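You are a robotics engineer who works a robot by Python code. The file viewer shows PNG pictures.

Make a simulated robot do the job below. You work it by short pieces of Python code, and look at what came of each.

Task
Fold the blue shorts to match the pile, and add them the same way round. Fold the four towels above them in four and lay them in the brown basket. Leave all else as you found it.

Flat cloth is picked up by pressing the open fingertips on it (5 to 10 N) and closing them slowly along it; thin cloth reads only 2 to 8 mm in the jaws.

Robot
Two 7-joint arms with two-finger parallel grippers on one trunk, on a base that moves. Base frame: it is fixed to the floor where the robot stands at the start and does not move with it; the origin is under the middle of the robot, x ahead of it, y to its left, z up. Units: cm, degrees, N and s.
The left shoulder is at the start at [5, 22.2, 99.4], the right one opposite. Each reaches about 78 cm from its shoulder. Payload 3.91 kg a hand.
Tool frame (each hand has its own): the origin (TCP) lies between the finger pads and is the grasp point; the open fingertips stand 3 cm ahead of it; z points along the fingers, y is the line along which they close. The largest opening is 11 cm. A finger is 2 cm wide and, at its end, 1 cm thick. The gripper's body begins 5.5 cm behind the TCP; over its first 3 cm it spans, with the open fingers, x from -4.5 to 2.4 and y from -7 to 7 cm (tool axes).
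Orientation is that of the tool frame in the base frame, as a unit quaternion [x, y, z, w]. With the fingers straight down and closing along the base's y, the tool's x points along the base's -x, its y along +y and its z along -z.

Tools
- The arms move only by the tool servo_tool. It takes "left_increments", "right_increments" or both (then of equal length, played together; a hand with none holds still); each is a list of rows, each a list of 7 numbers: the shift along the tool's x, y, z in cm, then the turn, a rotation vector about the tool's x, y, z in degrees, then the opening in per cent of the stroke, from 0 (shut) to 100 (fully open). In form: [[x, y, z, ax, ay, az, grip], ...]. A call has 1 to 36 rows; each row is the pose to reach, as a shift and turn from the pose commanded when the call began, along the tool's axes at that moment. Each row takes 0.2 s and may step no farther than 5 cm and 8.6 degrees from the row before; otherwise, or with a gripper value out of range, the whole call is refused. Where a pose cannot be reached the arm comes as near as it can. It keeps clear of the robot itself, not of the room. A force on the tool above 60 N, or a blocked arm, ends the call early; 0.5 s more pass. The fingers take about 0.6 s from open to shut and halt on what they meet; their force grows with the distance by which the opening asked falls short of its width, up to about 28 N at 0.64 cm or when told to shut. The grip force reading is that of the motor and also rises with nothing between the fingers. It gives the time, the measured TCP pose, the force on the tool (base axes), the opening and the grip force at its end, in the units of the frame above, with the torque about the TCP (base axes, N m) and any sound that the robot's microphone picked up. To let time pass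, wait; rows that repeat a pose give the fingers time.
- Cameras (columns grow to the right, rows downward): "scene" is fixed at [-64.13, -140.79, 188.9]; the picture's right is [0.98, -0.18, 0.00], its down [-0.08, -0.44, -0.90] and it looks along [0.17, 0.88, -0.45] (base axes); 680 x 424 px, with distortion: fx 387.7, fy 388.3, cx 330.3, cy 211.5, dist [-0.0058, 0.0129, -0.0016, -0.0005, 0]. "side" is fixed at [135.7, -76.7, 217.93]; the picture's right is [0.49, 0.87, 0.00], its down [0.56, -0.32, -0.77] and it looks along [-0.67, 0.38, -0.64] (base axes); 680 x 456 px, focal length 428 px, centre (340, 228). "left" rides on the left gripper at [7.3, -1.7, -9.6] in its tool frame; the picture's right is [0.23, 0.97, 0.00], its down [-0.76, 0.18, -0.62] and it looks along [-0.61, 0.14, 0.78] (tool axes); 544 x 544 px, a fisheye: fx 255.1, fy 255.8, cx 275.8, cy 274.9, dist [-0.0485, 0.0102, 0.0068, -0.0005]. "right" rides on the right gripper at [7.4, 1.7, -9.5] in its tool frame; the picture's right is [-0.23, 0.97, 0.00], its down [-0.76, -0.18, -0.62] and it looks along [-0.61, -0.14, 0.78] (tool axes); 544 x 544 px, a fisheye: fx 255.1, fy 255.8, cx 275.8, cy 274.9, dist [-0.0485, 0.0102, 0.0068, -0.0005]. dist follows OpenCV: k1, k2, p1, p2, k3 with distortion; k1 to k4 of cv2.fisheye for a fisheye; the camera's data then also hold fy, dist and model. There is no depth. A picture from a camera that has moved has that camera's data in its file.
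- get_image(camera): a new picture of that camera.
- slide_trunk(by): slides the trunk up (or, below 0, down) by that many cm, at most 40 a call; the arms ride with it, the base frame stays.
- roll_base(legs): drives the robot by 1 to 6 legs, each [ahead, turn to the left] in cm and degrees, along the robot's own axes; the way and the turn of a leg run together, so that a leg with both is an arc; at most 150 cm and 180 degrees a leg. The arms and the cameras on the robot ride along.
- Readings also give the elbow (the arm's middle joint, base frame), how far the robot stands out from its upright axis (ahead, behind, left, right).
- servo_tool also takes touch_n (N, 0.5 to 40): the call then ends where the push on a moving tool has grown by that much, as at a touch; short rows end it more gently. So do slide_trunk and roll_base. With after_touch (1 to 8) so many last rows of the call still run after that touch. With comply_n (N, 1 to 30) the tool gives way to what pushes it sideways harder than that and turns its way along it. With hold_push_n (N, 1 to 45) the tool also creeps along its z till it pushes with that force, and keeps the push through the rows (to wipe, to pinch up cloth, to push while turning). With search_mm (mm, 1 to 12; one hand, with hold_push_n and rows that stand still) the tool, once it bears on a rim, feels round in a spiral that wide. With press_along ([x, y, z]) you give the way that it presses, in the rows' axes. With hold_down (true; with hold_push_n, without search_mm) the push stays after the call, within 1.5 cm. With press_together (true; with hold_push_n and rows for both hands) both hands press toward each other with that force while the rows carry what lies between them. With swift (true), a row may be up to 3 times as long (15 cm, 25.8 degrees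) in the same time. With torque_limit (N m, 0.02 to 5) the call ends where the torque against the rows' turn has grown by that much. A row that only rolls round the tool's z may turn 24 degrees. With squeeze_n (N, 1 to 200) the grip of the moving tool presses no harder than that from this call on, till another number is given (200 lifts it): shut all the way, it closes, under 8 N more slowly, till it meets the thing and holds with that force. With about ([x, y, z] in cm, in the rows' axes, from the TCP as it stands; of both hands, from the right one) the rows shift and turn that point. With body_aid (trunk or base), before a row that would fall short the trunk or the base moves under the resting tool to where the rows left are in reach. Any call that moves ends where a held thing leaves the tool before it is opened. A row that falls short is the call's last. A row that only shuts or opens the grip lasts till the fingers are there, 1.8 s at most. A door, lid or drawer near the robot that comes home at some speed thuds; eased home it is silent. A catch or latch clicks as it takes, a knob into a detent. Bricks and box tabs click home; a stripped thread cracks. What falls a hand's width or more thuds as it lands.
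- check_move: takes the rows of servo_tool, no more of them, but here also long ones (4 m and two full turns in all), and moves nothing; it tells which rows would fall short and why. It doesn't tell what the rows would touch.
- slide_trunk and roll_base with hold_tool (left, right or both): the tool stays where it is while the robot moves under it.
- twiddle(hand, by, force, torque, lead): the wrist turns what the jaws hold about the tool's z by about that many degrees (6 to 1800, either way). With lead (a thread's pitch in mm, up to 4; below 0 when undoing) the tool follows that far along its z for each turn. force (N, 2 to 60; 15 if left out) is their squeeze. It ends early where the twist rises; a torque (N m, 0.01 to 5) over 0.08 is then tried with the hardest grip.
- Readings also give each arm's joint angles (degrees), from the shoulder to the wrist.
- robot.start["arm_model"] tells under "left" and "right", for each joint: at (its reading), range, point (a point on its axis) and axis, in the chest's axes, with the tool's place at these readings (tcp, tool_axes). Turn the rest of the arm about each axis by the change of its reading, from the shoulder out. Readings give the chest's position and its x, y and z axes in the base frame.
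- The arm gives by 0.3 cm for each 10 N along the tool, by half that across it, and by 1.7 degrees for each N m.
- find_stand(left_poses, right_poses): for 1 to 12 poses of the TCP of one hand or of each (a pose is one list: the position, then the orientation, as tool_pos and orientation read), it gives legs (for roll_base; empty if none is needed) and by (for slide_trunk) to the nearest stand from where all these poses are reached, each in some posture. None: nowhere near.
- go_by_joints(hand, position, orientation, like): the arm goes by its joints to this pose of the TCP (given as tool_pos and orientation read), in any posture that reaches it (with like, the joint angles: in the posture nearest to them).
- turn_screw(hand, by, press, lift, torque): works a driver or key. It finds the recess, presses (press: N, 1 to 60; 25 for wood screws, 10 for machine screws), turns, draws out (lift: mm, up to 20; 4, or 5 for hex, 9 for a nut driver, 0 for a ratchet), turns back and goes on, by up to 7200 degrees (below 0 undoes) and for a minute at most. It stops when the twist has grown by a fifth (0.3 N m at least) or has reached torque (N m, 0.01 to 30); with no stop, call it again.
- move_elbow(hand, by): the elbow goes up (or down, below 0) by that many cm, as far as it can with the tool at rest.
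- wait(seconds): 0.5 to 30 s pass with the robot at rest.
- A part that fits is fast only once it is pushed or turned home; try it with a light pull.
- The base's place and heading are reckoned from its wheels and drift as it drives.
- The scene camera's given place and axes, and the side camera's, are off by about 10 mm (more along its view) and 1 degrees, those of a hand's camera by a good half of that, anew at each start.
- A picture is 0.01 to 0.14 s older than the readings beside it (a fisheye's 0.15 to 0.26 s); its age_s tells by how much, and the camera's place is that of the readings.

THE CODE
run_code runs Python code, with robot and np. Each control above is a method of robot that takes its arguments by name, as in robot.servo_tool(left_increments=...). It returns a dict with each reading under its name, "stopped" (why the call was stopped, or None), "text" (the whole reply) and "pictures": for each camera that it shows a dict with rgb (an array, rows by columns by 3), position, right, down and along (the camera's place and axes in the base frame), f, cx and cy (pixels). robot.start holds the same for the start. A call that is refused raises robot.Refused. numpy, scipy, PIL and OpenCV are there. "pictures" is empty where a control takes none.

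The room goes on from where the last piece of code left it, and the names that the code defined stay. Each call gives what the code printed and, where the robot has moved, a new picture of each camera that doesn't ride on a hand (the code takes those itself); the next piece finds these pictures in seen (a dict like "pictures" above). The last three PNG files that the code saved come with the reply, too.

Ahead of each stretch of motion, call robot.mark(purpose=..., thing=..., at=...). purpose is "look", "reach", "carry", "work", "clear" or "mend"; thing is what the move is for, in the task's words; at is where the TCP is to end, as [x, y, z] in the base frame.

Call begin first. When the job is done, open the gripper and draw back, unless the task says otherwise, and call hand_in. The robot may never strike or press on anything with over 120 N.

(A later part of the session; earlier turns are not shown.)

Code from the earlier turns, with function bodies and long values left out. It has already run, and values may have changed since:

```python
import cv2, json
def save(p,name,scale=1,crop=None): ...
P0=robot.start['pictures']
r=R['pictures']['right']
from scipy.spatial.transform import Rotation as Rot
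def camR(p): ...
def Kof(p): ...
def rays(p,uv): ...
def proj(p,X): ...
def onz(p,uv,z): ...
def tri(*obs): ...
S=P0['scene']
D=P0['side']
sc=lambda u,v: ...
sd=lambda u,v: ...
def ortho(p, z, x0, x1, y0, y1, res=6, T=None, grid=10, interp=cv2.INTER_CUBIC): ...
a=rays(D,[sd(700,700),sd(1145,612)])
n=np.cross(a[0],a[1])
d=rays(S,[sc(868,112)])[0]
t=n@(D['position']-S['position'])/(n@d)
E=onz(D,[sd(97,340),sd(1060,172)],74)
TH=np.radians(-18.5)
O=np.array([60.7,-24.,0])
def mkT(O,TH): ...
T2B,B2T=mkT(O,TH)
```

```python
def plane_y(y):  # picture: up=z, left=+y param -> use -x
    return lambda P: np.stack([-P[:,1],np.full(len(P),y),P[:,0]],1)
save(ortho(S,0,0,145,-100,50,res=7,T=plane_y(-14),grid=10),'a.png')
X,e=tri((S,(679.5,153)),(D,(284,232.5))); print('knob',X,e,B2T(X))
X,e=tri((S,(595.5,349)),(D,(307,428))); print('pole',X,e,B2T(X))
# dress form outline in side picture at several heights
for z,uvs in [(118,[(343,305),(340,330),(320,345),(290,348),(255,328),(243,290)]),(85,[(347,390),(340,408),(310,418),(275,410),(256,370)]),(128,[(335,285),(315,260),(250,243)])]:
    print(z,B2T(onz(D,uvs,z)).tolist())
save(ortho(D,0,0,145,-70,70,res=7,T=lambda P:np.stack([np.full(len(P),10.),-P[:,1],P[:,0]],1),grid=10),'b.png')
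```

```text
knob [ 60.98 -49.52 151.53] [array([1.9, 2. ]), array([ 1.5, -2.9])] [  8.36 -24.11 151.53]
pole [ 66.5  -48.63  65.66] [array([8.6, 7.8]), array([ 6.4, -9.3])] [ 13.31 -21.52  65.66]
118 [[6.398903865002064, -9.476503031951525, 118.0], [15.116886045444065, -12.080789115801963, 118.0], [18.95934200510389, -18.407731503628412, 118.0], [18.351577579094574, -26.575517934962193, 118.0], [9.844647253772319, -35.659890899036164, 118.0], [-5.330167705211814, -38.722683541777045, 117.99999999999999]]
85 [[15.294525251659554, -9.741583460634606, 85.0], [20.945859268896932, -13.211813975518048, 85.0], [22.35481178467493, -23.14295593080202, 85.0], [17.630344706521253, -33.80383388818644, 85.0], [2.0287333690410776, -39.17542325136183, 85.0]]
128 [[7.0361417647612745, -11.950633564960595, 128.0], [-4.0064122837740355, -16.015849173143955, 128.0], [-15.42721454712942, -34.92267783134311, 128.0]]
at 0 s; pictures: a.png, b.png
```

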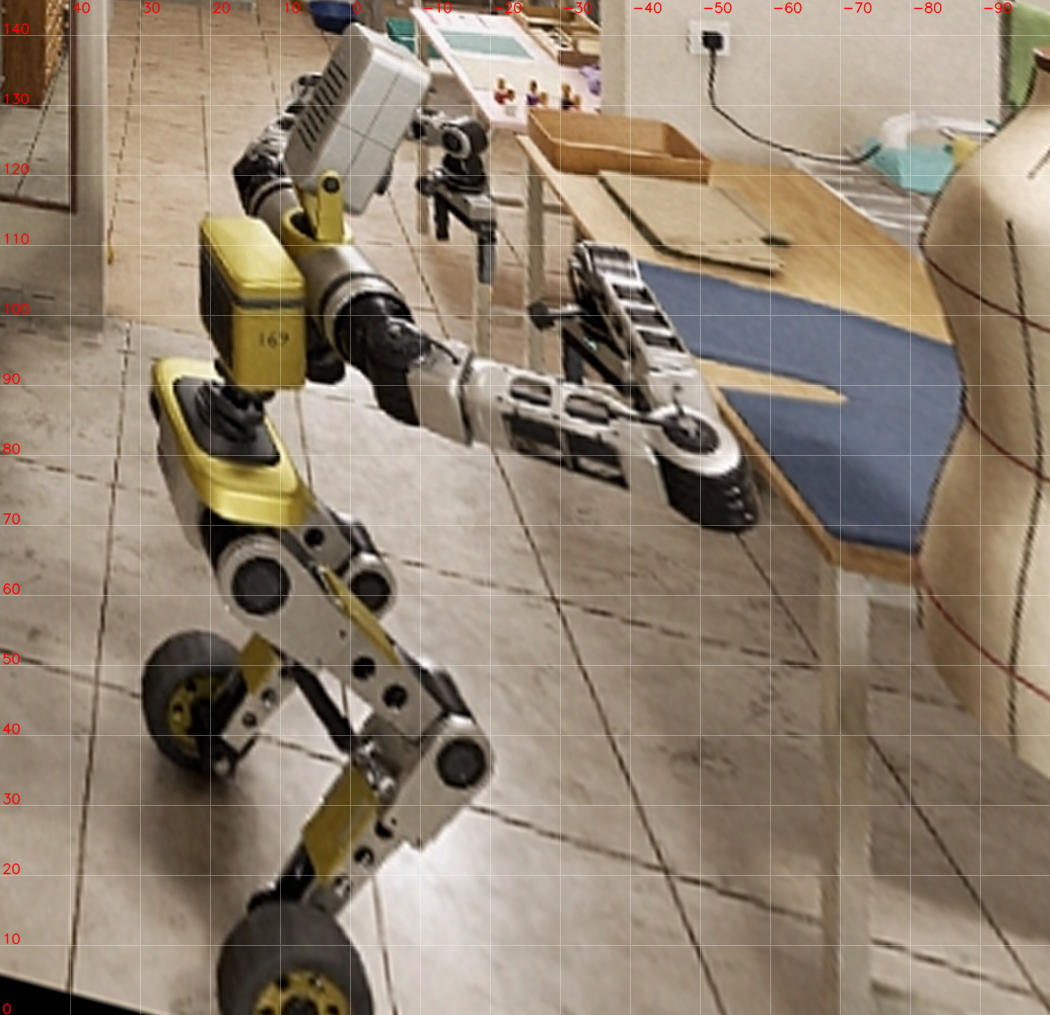

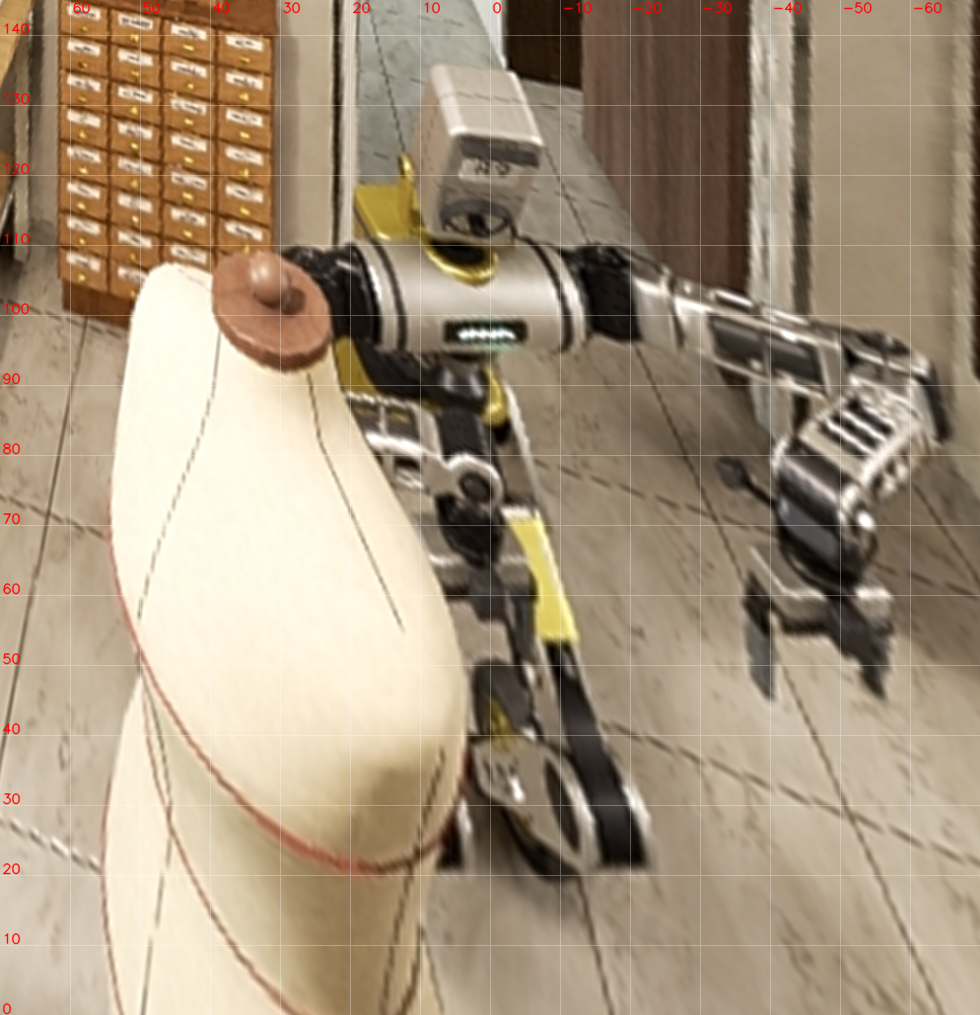

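```python
AM=robot.start['arm_model']
ST={k:v for k,v in robot.start.items() if k not in('pictures','arm_model')}
def upd(r):
    for k,v in r.items():
        if k!='pictures': ST[k]=v
    return r
def pose(h): return np.array(ST[h+'_tool_pos'],float),Rot.from_quat(ST[h+'_orientation'])
DOWN=Rot.from_quat([0,1,0,0])
def ori(yaw=0,tilt=0,tdir=None):
    # table-frame orientation: yaw of the hand (0: closing along v, camera toward robot); fingers lean by tilt toward direction tdir (default yaw)
    if tdir is None: tdir=yaw
    ax=np.array([np.sin(np.radians(tdir)),-np.cos(np.radians(tdir)),0])
    return Rot.from_rotvec(ax*np.radians(tilt))*Rot.from_euler('z',yaw,degrees=True)*DOWN
def inc(h,p,R,g):
    p0,R0=pose(h)
    return [*R0.inv().apply(np.asarray(p)-p0),*np.degrees((R0.inv()*R).as_rotvec()),g]
def virt(stand,dz):
    # maps table-frame pose to present base frame as if robot stood at stand=(u,v,heading), trunk dz higher than now
    x,y,hd=ST['robot x, y, heading']
    Rr=Rot.from_euler('z',hd-stand[2],degrees=True)
    return lambda p,R:(Rr.apply(np.asarray(p,float)-[stand[0],stand[1],dz])+[x,y,0],Rr*R)
def vcheck(stand,dz,Lp=None,Rp=None):
    f=virt(stand,dz); kw={}
    if Lp: kw['left_increments']=[inc('left',*f(p,R),50) for p,R in Lp]
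    if Rp: kw['right_increments']=[inc('right',*f(p,R),50) for p,R in Rp]
    return robot.check_move(**kw)
def arc(a,b,h,n):
    a=np.array(a,float);b=np.array(b,float)
    return [a+(b-a)*(1-np.cos(t))/2+[0,0,h*np.sin(t)] for t in np.linspace(0,np.pi,n)]
far=arc([43,53,77],[43,14,77],16,7); near=arc([5,62,77],[5,5,77],24,7)
r_=vcheck((-15,42,-40),5,[(p,ori(0)) for p in far],[(p,ori(0)) for p in near]); print(r_)
```

```text
{'stopped': None, 'text': "right hand would fall short: row 1, 2, 3, 4, 5, 6 (row 1: the arm would meet the robot's body; short by 20.2 cm and 13.0 degrees; another posture of the arm reaches the last pose; with body_aid the robot looks for a place from which the rows are in reach)", 'right hand would fall short': "row 1, 2, 3, 4, 5, 6 (row 1: the arm would meet the robot's body; short by 20.2 cm and 13.0 degrees; another posture of the arm reaches the last pose; with body_aid the robot looks for a place from which the rows are in reach)", 'pictures': {}}
at 0 s; pictures: scene, side
```

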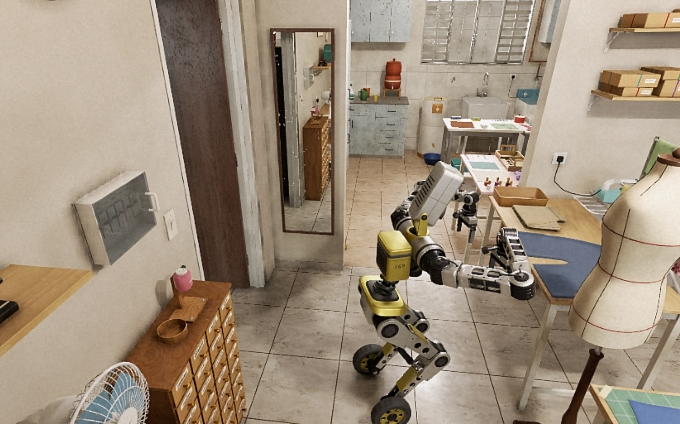

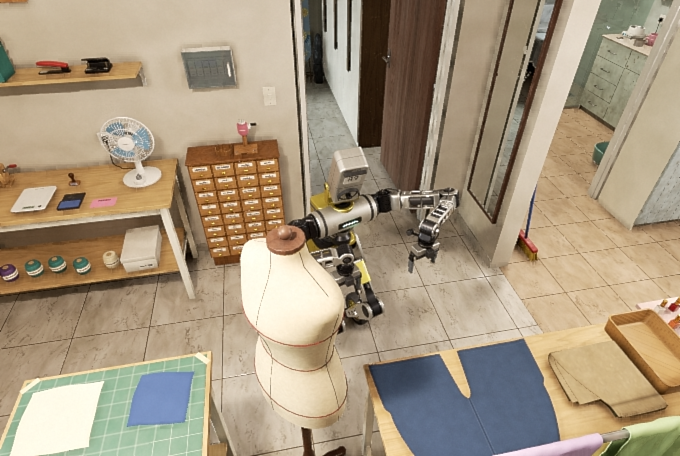

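```python
import time,itertools
def short(r):
    return {k[:1]:v[:110] for k,v in r.items() if 'fall short' in k}
t0=time.time()
near=arc([5,62,77],[5,5,77],22,5)
far=arc([42,53,77],[42,14,77],15,5)
res={}
for u,v,hd,dz in itertools.product([-12,-18],[40,50,58],[0,-20],[8,20]):
    out=[]
    for yaw,tl in [(0,0),(0,20)]:
        r_=vcheck((u,v,hd),dz,None,[([15,v-22,90],ori(0)),([15,55,90],ori(yaw,tl,180))]+[(p,ori(yaw,tl,180)) for p in near]); out.append(short(r_).get('r','ok')[:75])
    print(u,v,hd,dz,out)
    if time.time()-t0>100: break
print(time.time()-t0)
```

```text
-12 40 0 8 ['row 3, 4, 5, 6, 7 (row 3: joint 2 at its end (1 is at the shoulder); short ', 'row 2, 3, 4, 6, 7 (row 2: the arm would meet the other arm; short by 3.2 cm']
-12 40 0 20 ["row 3, 4, 5, 6, 7 (row 3: the arm would meet the robot's body; short by 8.4", "row 3, 4, 5, 6, 7 (row 3: the arm would meet the robot's body; short by 7.2"]
-12 40 -20 8 ['row 2, 3, 4, 5, 6, 7 (row 2: joint 2 at its end (1 is at the shoulder); sho', 'row 2, 3, 4, 5, 6, 7 (row 2: the arm would meet the other arm; short by 12.']
-12 40 -20 20 ['row 2, 3, 4, 5, 6, 7 (row 2: joint 2 at its end (1 is at the shoulder); sho', 'row 2, 3, 4 (row 2: joint 2 at its end (1 is at the shoulder); short by 5.4']
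-12 50 0 8 ["row 3, 4, 5, 6, 7 (row 3: the arm would meet the robot's body; short by 4.6", 'row 5, 6, 7 (row 5: joint 4 at its end (1 is at the shoulder); short by 1.1']
-12 50 0 20 ["row 3, 4, 5, 6, 7 (row 3: the arm would meet the robot's body; short by 5.9", "row 3, 4, 5, 6, 7 (row 3: the arm would meet the robot's body; short by 2.6"]
-12 50 -20 8 ["row 3, 4, 5, 6, 7 (row 3: the arm would meet the robot's body; short by 6.3", 'row 2, 3, 4, 5, 6 (row 2: the arm would meet the other arm; short by 4.1 cm']
-12 50 -20 20 ["row 3, 4, 5, 6, 7 (row 3: the arm would meet the robot's body; short by 12.", "row 3, 4, 5, 6, 7 (row 3: the arm would meet the robot's body; short by 6.1"]
-12 58 0 8 ["row 3, 4, 5, 6, 7 (row 3: the arm would meet the robot's body; short by 4.5", 'row 5, 6, 7 (row 5: joint 4 at its end (1 is at the shoulder); short by 12.']
-12 58 0 20 ["row 3, 4, 5, 6, 7 (row 3: the arm would meet the robot's body; short by 5.7", "row 3, 4, 5, 6, 7 (row 3: the arm would meet the robot's body; short by 2.6"]
-12 58 -20 8 ["row 3, 4, 5, 6, 7 (row 3: the arm would meet the robot's body; short by 6.0", "row 3, 7 (row 3: the arm would meet the robot's body; short by 1.3 cm and 0"]
-12 58 -20 20 ["row 3, 4, 5, 6, 7 (row 3: the arm would meet the robot's body; short by 8.4", "row 3, 4, 5, 7 (row 3: the arm would meet the robot's body; short by 7.7 cm"]
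-18 40 0 8 ['row 2, 3, 4, 6, 7 (row 2: the arm would meet the other arm; short by 3.3 cm', 'row 2, 3, 4 (row 2: the arm would meet the other arm; short by 6.9 cm and 4']
-18 40 0 20 ["row 3, 4, 6, 7 (row 3: the arm would meet the robot's body; short by 6.8 cm", 'row 2, 3, 4 (row 2: the arm would meet the other arm; short by 6.6 cm and 4']
-18 40 -20 8 ['row 2, 3, 4, 5 (row 2: the arm would meet the other arm; short by 14.7 cm a', 'row 2, 3, 4, 5 (row 2: the arm would meet the other arm; short by 17.5 cm a']
-18 40 -20 20 ['row 2, 3, 4 (row 2: joint 2 at its end (1 is at the shoulder); short by 5.4', 'row 2, 3, 4 (row 2: joint 2 at its end (1 is at the shoulder); short by 7.5']
-18 50 0 8 ['row 6, 7 (row 6: joint 4 at its end (1 is at the shoulder); short by 21.2 c', 'ok']
-18 50 0 20 ['row 5, 6, 7 (row 5: joint 4 at its end (1 is at the shoulder); short by 6.4', 'ok']
-18 50 -20 8 ['row 2, 3, 4, 5 (row 2: the arm would meet the other arm; short by 4.6 cm an', 'row 2, 3, 4 (row 2: the arm would meet the other arm; short by 8.6 cm and 6']
-18 50 -20 20 ["row 3, 4, 5, 6, 7 (row 3: the arm would meet the robot's body; short by 5.4", 'row 2, 3, 4 (row 2: the arm would meet the other arm; short by 8.7 cm and 6']
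-18 58 0 8 ['row 5, 6, 7 (row 5: joint 4 at its end (1 is at the shoulder); short by 13.', 'row 7 (row 7: joint 7 at its end (1 is at the shoulder); short by 5.6 cm an']
-18 58 0 20 ['row 5, 6, 7 (row 5: joint 4 at its end (1 is at the shoulder); short by 13.', 'row 7 (row 7: joint 7 at its end (1 is at the shoulder); short by 5.4 cm an']
-18 58 -20 8 ['row 7 (row 7: joint 7 at its end (1 is at the shoulder); short by 3.4 cm an', 'row 2, 3, 4, 7 (row 2: the arm would meet the other arm; short by 2.2 cm an']
-18 58 -20 20 ["row 3, 7 (row 3: the arm would meet the robot's body; short by 2.4 cm and 0", 'row 2, 3, 7 (row 2: the arm would meet the other arm; short by 2.2 cm and 2']
14.779054403305054
at 0 s; pictures: scene, side
```

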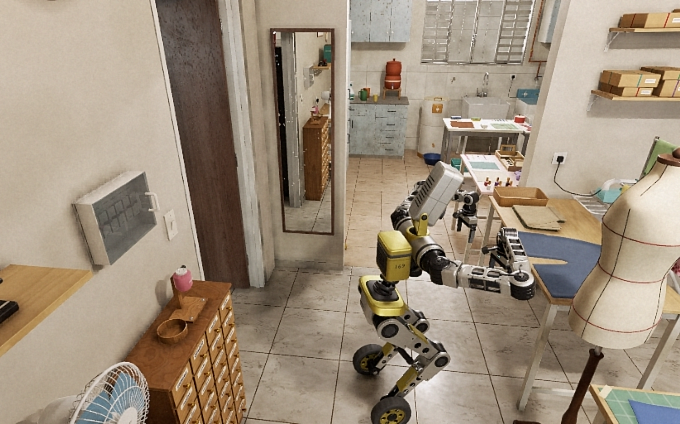

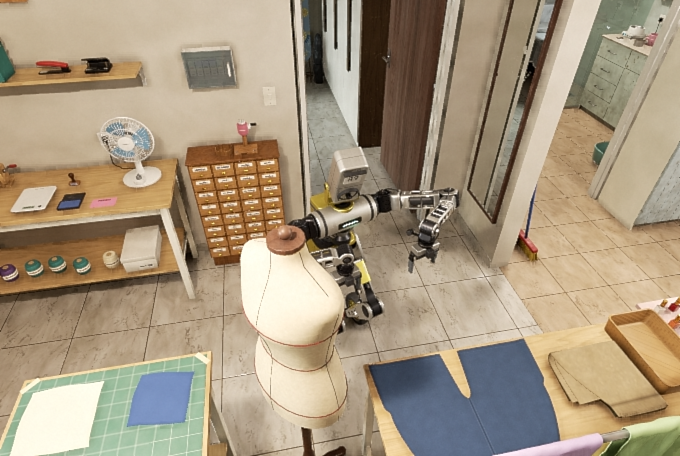

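```python
from scipy.optimize import least_squares
def sim_legs(s,legs,n=1):
    u,v,h=s; out=[]
    for d,t in legs:
        for i in range(n):
            dd=d/n; tt=np.radians(t/n); hh=np.radians(h)
            c=dd*np.sinc(tt/2/np.pi)
            u+=c*np.cos(hh+tt/2); v+=c*np.sin(hh+tt/2); h+=t/n; out.append((u,v,h))
    return np.array(out)
def stand():
    x,y,hd=ST['robot x, y, heading']; p=B2T([x,y,0]); return np.array([p[0],p[1],hd-np.degrees(TH)])
s0=stand(); goal=np.array([-20,51,0])
f=lambda x: np.r_[sim_legs(s0,[[x[0],x[1]],[x[2],x[3]]])[-1]-goal,(x[0]-x[2]*0.8)*.1]
x=least_squares(f,[25,40,40,-60]).x; legs=[[x[0],x[1]],[x[2],x[3]]]; print(s0,legs)
path=sim_legs(s0,legs,8)
jamb=B2T(onz(D,[(499,266)],0))[0]; print('jamb',jamb)
def rp(s,p): return s[:2]+Rot.from_euler('z',s[2],degrees=True).apply([*p,0])[:2]
print('elbow to form centre',min(np.linalg.norm(rp(s,(25,-43.6))-[10,-24]) for s in path),'left elbow to jamb',min(np.linalg.norm(rp(s,(25,43.6))-jamb[:2]) for s in path))
print(path[::2])
```

```text
[-65.11   3.35  18.7 ] [[np.float64(31.571838039225014), np.float64(65.9541049417856)], [np.float64(39.46479754903127), np.float64(-84.6541049417856)]]
jamb [-103.58  126.95    0.  ]
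elbow to form centre 24.535622810631057 left elbow to jamb 58.34512323449642
[[-61.47   4.88  26.94]
 [-55.05   9.42  43.43]
 [-50.17  15.59  59.92]
 [-47.24  22.89  76.41]
 [-45.69  31.62  74.07]
 [-41.31  40.4   52.91]
 [-34.05  47.    31.75]
 [-24.91  50.55  10.58]]
at 0 s; pictures: none, as the robot has not moved
```

```python
f=lambda x: np.r_[sim_legs(s0,[[6,x[0]],[x[1],0],[26,x[2]]])[-1]-goal]
x=least_squares(f,[35,40,-54]).x; legs=[[6,float(x[0])],[float(x[1]),0],[26,float(x[2])]]; print(legs)
path=sim_legs(s0,legs,8)
cl=min(np.linalg.norm(rp(s,(25,-43.6))-[10,-24]) for s in path); print(cl)
assert cl>27
def mark(purpose,thing,at): robot.mark(purpose=purpose,thing=thing,at=[float(a) for a in T2B(at)])
def brief():
    for h in('left','right'):
        print(h[0].upper(),'tcp',B2T(ST[h+'_tool_pos']),'F',ST[h+'_wrist_force'],'open',ST[h+'_opening'],'gf',ST[h+'_grasp_force'],'elbow',B2T(ST[h+'_elbow']),'q',ST[h+'_joint angles'])
    print('t',ST['time'],'stand',stand(),'chest z',ST['chest position'][2],'stopped',ST['stopped'])
mark('reach','blue shorts',[20,69,101])
r_=upd(robot.slide_trunk(by=10))
r_=upd(robot.roll_base(legs=legs)); print(r_['text']); brief()
LOG=[]
def snap(*cams):
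    o=[robot.get_image(camera=c)['pictures'][c] for c in cams]
    for c,p in zip(cams,o): p['cam']=c; p['t']=ST['time']; LOG.append(p)
    return o if len(o)>1 else o[0]
l,r=snap('left','right')
save(np.hstack([l['rgb'][::-1,::-1],r['rgb'][::-1,::-1]]),'a.png',1.6)
save(ortho(l,74,-10,75,-15,135,res=10,T=T2B,grid=5),'b.png')
save(ortho(r,74,-10,75,-15,135,res=10,T=T2B,grid=5),'c.png')
```

```text
[[6, 40.4585956212397], [36.899956449973864, 0], [26, -59.158595621239705]]
27.747246146239
time: 8.9
left_tool_pos: [102.1, 36.33, 100.78]
left_orientation: [0.168, 0.986, -0.002, -0.001]
left_wrist_force: [0.3, -0.4, -0.9]
left_wrist_torque: [-0.04, -0.02, 0.0]
left_opening: 11.0
left_grasp_force: 0.0
left_joint angles: [107.9, 48.8, -91.6, 110.8, 105.5, -96.8, 63.0]
left_elbow: [96.4, 64.4, 115.8]
right_tool_pos: [86.77, 3.42, 100.48]
right_orientation: [0.169, 0.986, 0.0, 0.0]
right_wrist_force: [-0.3, 1.1, -1.7]
right_wrist_torque: [-0.33, -0.15, 0.1]
right_opening: 11.0
right_grasp_force: 0.0
right_joint angles: [104.6, 49.5, -86.1, 118.7, -74.4, 98.4, -109.4]
right_elbow: [67.4, -17.5, 114.7]
trunk travel left (down, up): [-33.5, 14.7]
robot x, y, heading: [58.41, 31.88, -19.6]
stands out: [44.0, 29.0, 49.0, 50.0]
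chest position: [58.29, 31.94, 109.35]
chest axes: [[0.9427, -0.3336, -0.0002], [0.3336, 0.9427, 0.0001], [0.0001, -0.0001, 1.0]]
L tcp [ 20.12  70.35 100.78] F [0.3, -0.4, -0.9] open 11.0 gf 0.0 elbow [  5.81  95.16 115.8 ] q [107.9, 48.8, -91.6, 110.8, 105.5, -96.8, 63.0]
R tcp [ 16.02  34.28 100.48] F [-0.3, 1.1, -1.7] open 11.0 gf 0.0 elbow [  4.29   8.29 114.7 ] q [104.6, 49.5, -86.1, 118.7, -74.4, 98.4, -109.4]
t 8.9 stand [-19.9   52.27  -1.1 ] chest z 109.35 stopped None
at 9 s; pictures: scene, side, a.png, b.png, c.png
```

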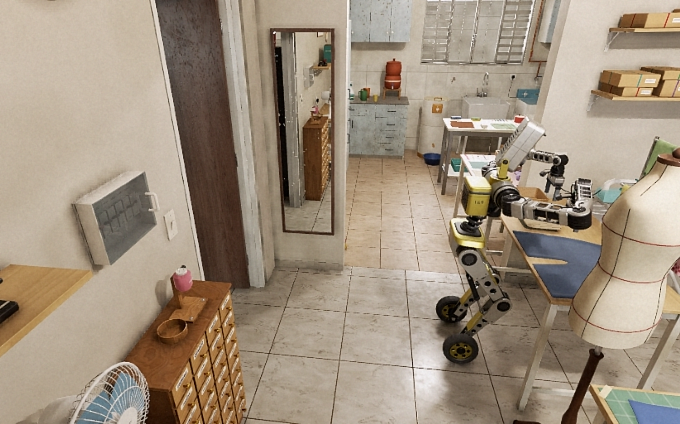

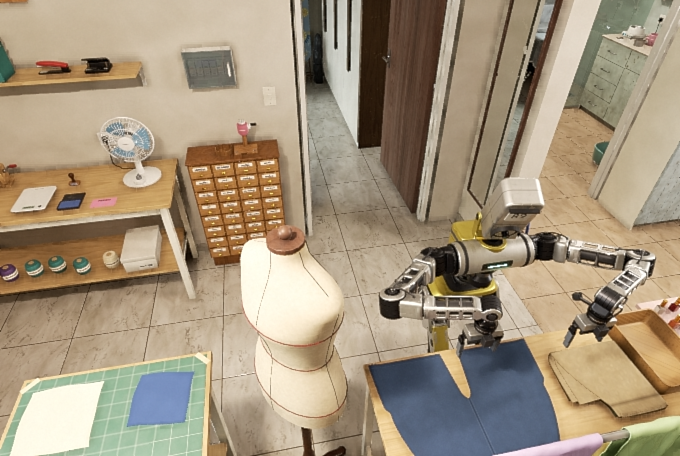

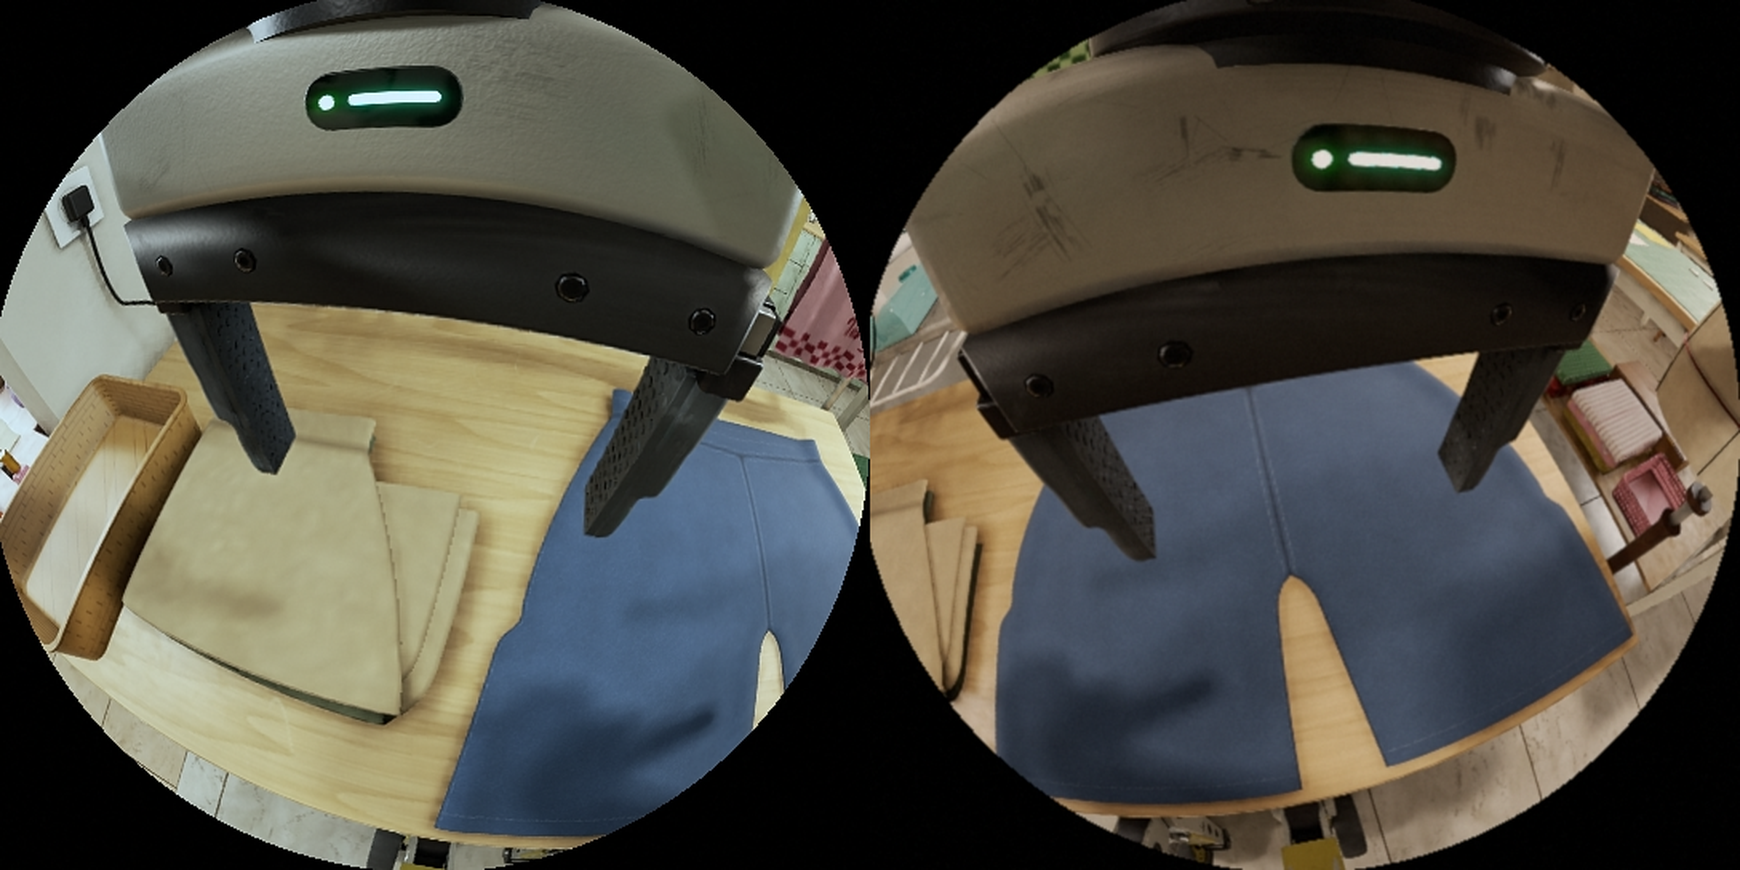

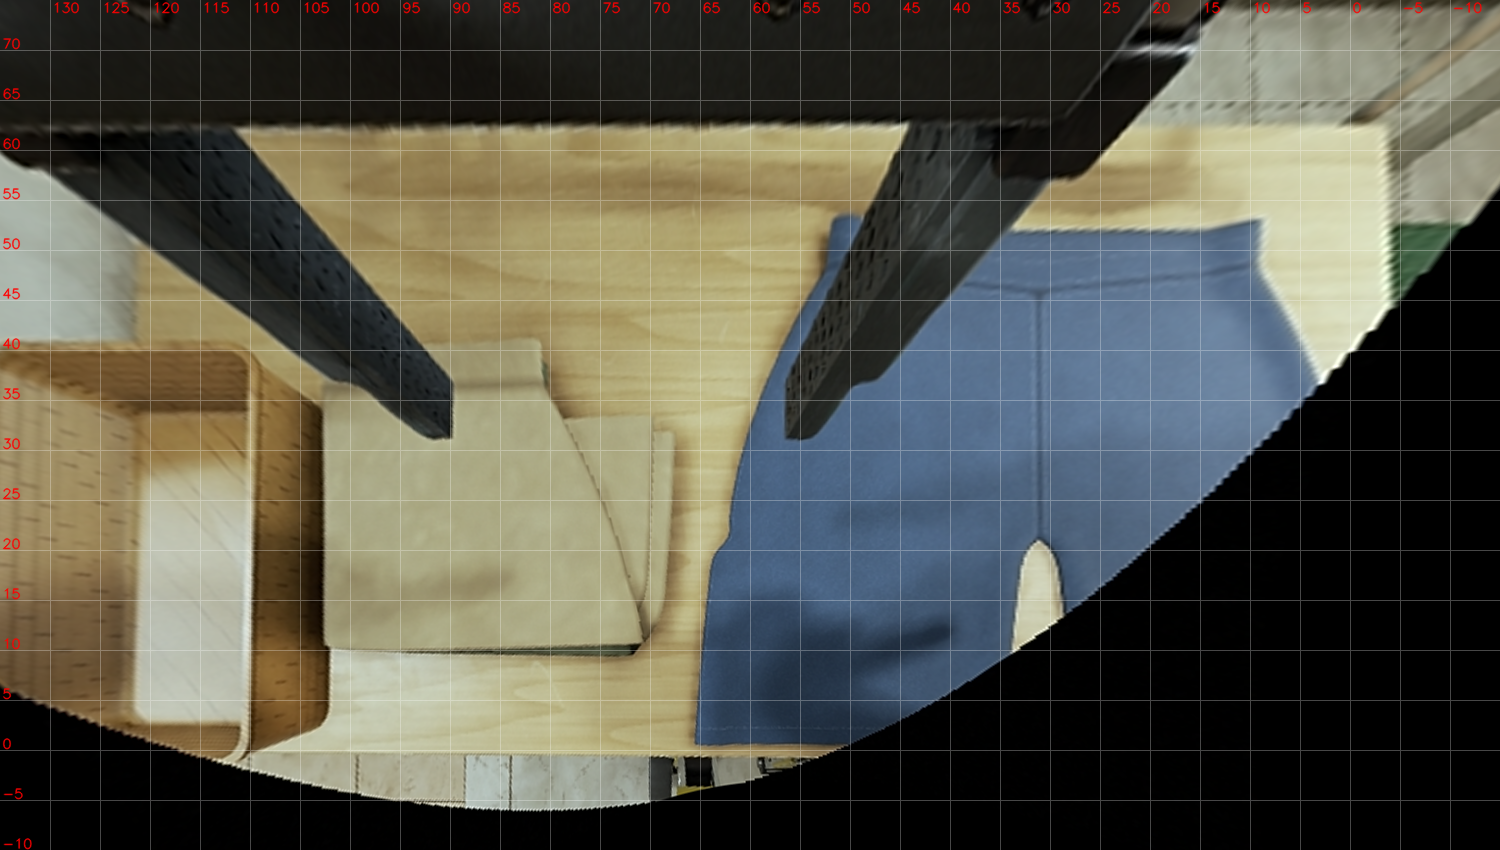

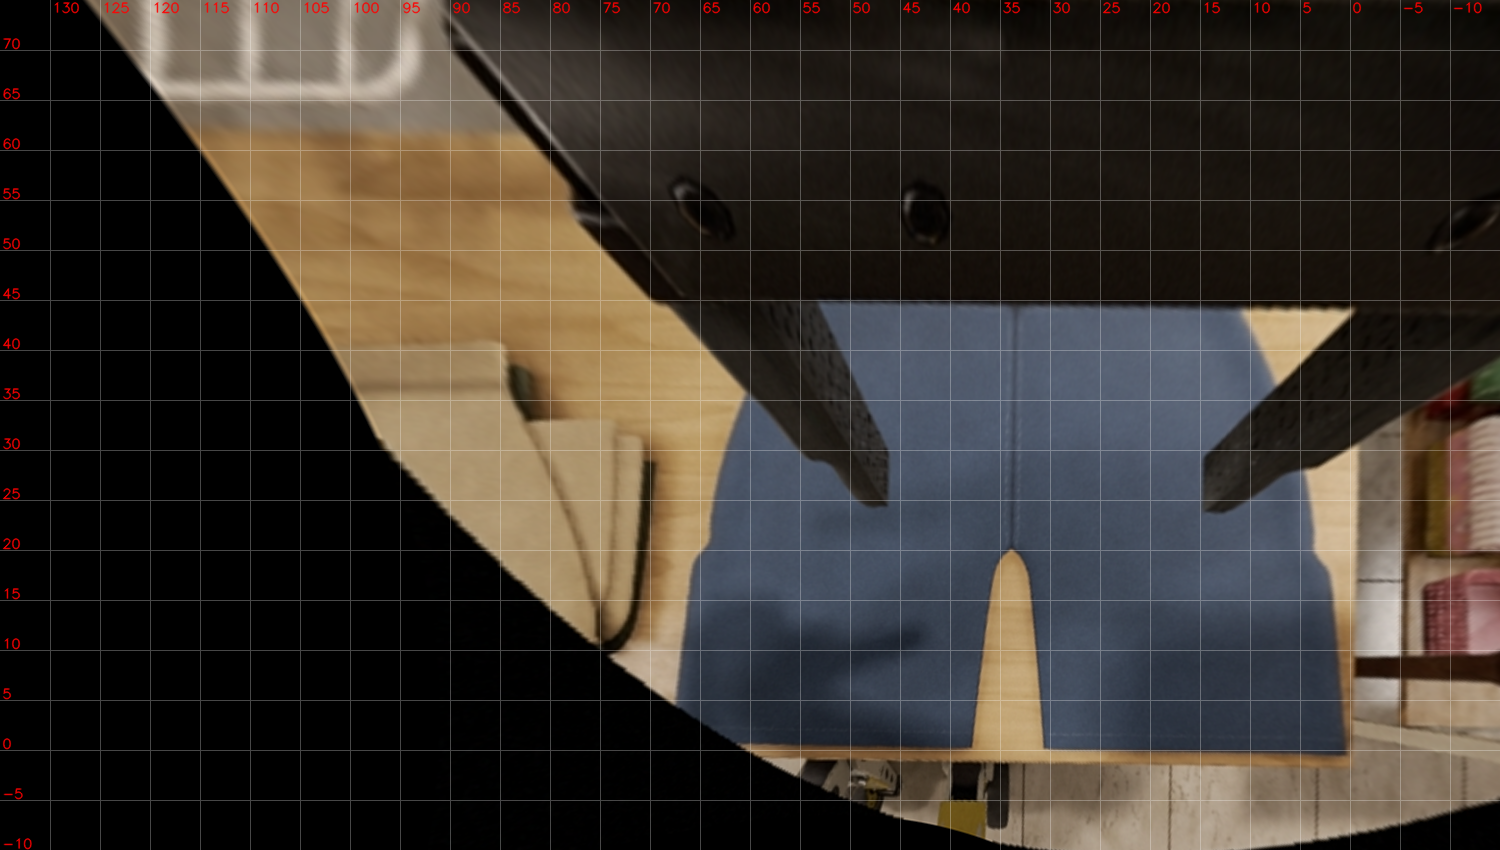

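```python
def uvo(p,u,v,z=74): return proj(p,T2B([u,v,z]))[0]
for n,a,b in [('crotch',(21.1,31.0),(20.2,33.9)),('notch',(21.0,62.3),(20.2,64.2)),('pile hem1',(33.4,69.8),(33.0,73.4)),('pile hem2',(31.9,67.5),(31.5,70.7)),('pile waist',(41.2,81.0),(40.7,84.8)),('pile foldR',(10.6,70.7),(10.5,74.8))]:
    X,e=tri((l,uvo(l,*a)),(r,uvo(r,*b))); print(n,B2T(X),e)
save(l['rgb'][::-1,::-1],'a.png',5,(60,230,320,470))
save(r['rgb'][::-1,::-1],'b.png',8,(0,280,100,450))
save(np.vstack([ortho(l,77,-5,62,-5,125,res=9,T=T2B,grid=5),ortho(r,77,-5,62,-5,125,res=9,T=T2B,grid=5)]),'c.png')
```

```text
crotch [19.93 34.   76.67] [array([ 0.6, -3.2]), array([0.6, 4. ])]
notch [20.08 62.72 75.95] [array([ 1. , -3.3]), array([0.2, 2.9])]
pile hem1 [30.93 69.73 77.68] [array([ 0.7, -2.3]), array([0.1, 1.9])]
pile hem2 [29.81 67.66 77.28] [array([ 0.6, -2.2]), array([0.1, 1.8])]
pile waist [37.6  79.61 78.02] [array([ 0.6, -2.2]), array([0.2, 1.7])]
pile foldR [10.57 70.53 77.92] [array([ 0.8, -1.9]), array([-0.1,  1.6])]
at 9 s; pictures: a.png, b.png, c.png
```

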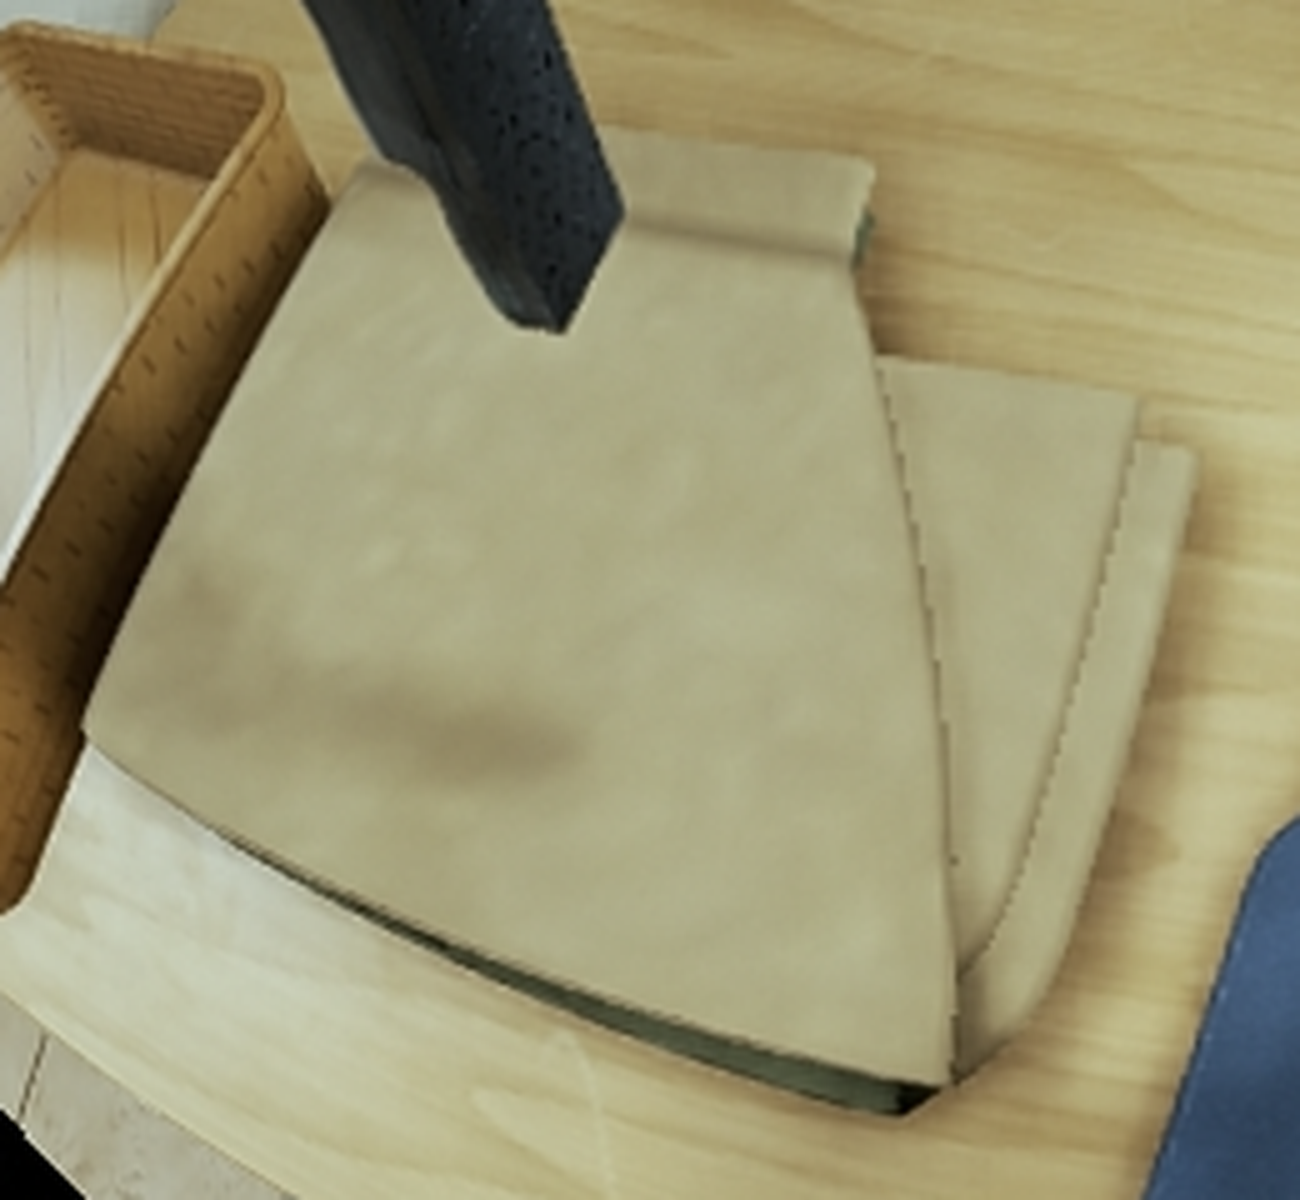

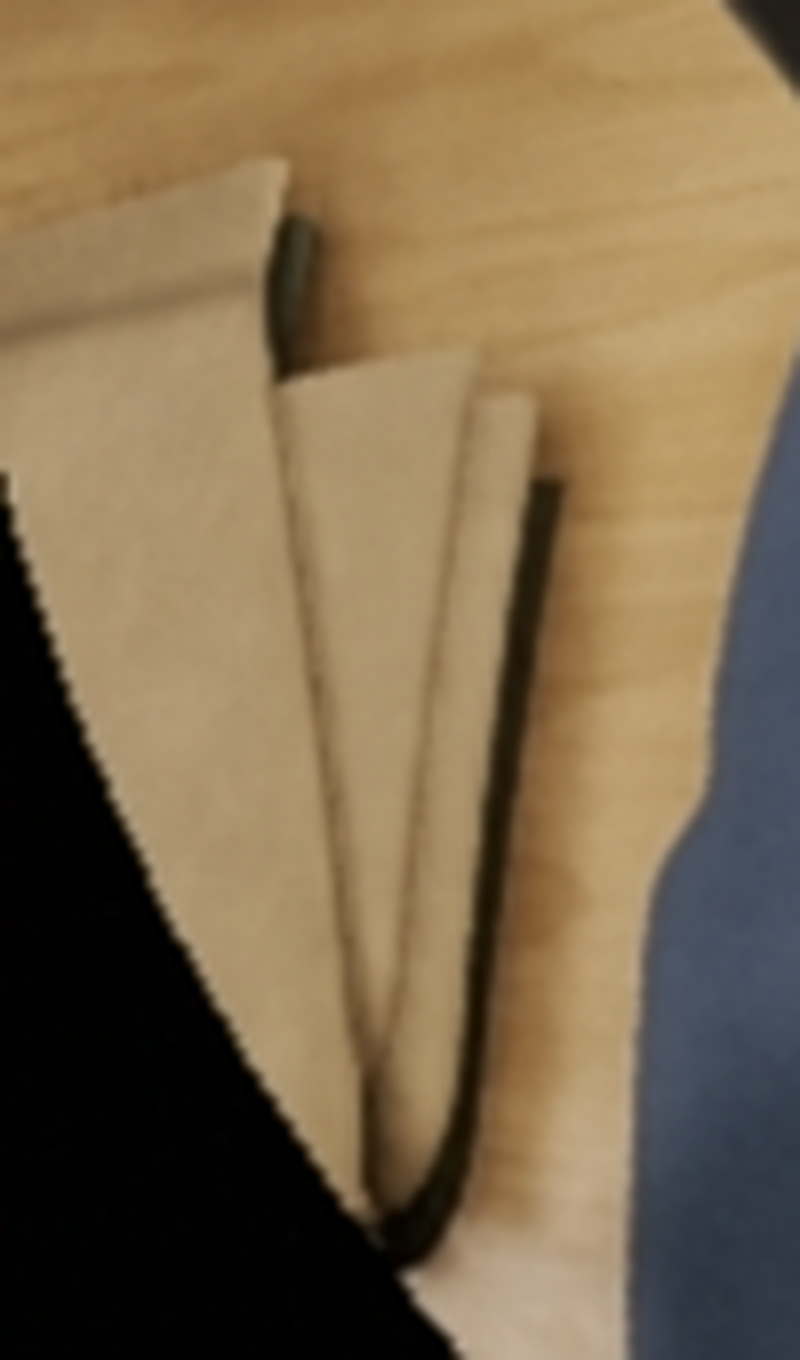

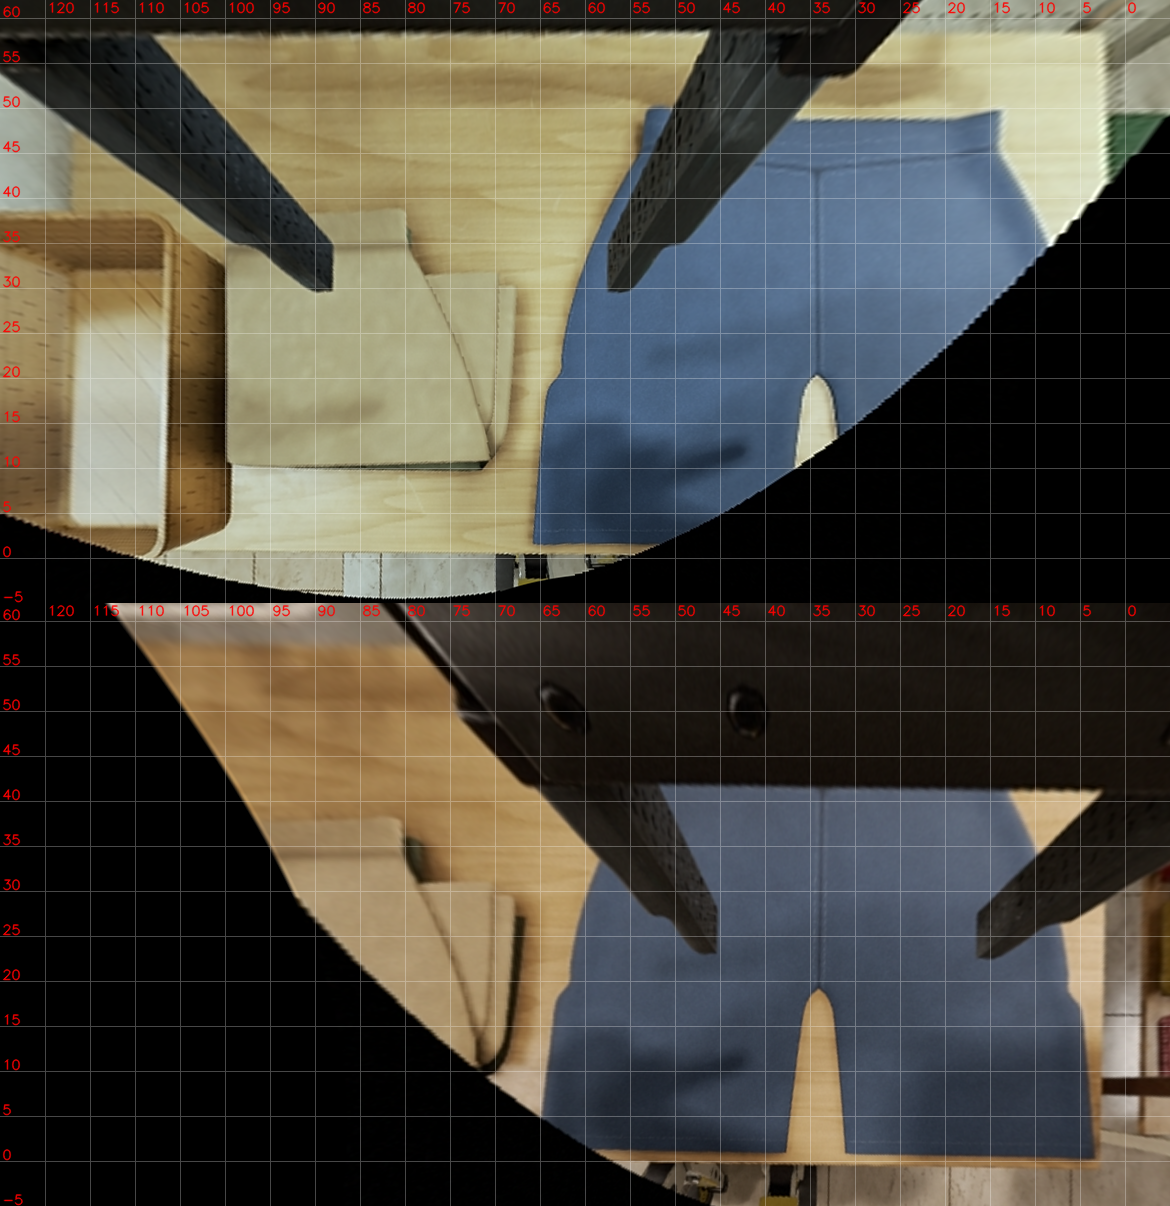

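```python
def snap(*cams):
    o=[robot.get_image(camera=c)['pictures'][c] for c in cams]
    for c,p in zip(cams,o):
        p['cam']=c; p['t']=ST['time']; LOG.append(p)
        if c in('left','right'): p['tool']=pose(c); p['open']=ST[c+'_opening']
    return o if len(o)>1 else o[0]
for p in (l,r): p['tool']=pose(p['cam']); p['open']=11.
ims=[]
for p in (l,r):
    p0,R0=p['tool']; row=[]
    for s in(1,-1):
        pts=np.array([[x,s*y,z] for x,y,z in[(1,5.5,3),(-1,5.5,3),(1,6.5,3),(1,5.5,0),(-1,5.5,0)]])
        uv=proj(p,p0+R0.apply(pts)); c=np.round(uv[0]).astype(int)
        x0,y0=c[0]-35,c[1]-25
        im=cv2.resize(np.ascontiguousarray(p['rgb'][y0:y0+70,x0:x0+70]),None,fx=10,fy=10,interpolation=cv2.INTER_CUBIC)
        im=(255*(im/255.)**.7).astype(np.uint8)
        for q in uv: cv2.circle(im,(int((q[0]-x0+.5)*10),int((q[1]-y0+.5)*10)),4,(255,0,0),-1)
        row.append(im); print(p['cam'],s,x0,y0,uv[:3].tolist())
    ims.append(np.hstack(row))
save(np.vstack(ims),'a.png')
```

```text
left 1 332 220 [[367.214890827912, 244.98404713437628], [354.7687813631733, 270.50241943939943], [380.61037767192136, 248.5826817798452]]
left -1 148 182 [[182.6024042196154, 207.1526271839873], [181.27616057013233, 237.40484671756266], [166.49036866970818, 204.87515865684236]]
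right 1 334 185 [[368.57026889534524, 209.80137019819335], [369.8985787265679, 239.8786289782752], [384.6964579346547, 207.44379060314066]]
right -1 149 223 [[184.32233770462443, 247.8026977723406], [196.85475470131672, 273.0790495019513], [170.9822091877425, 251.35626810031692]]
at 9 s; pictures: a.png
```

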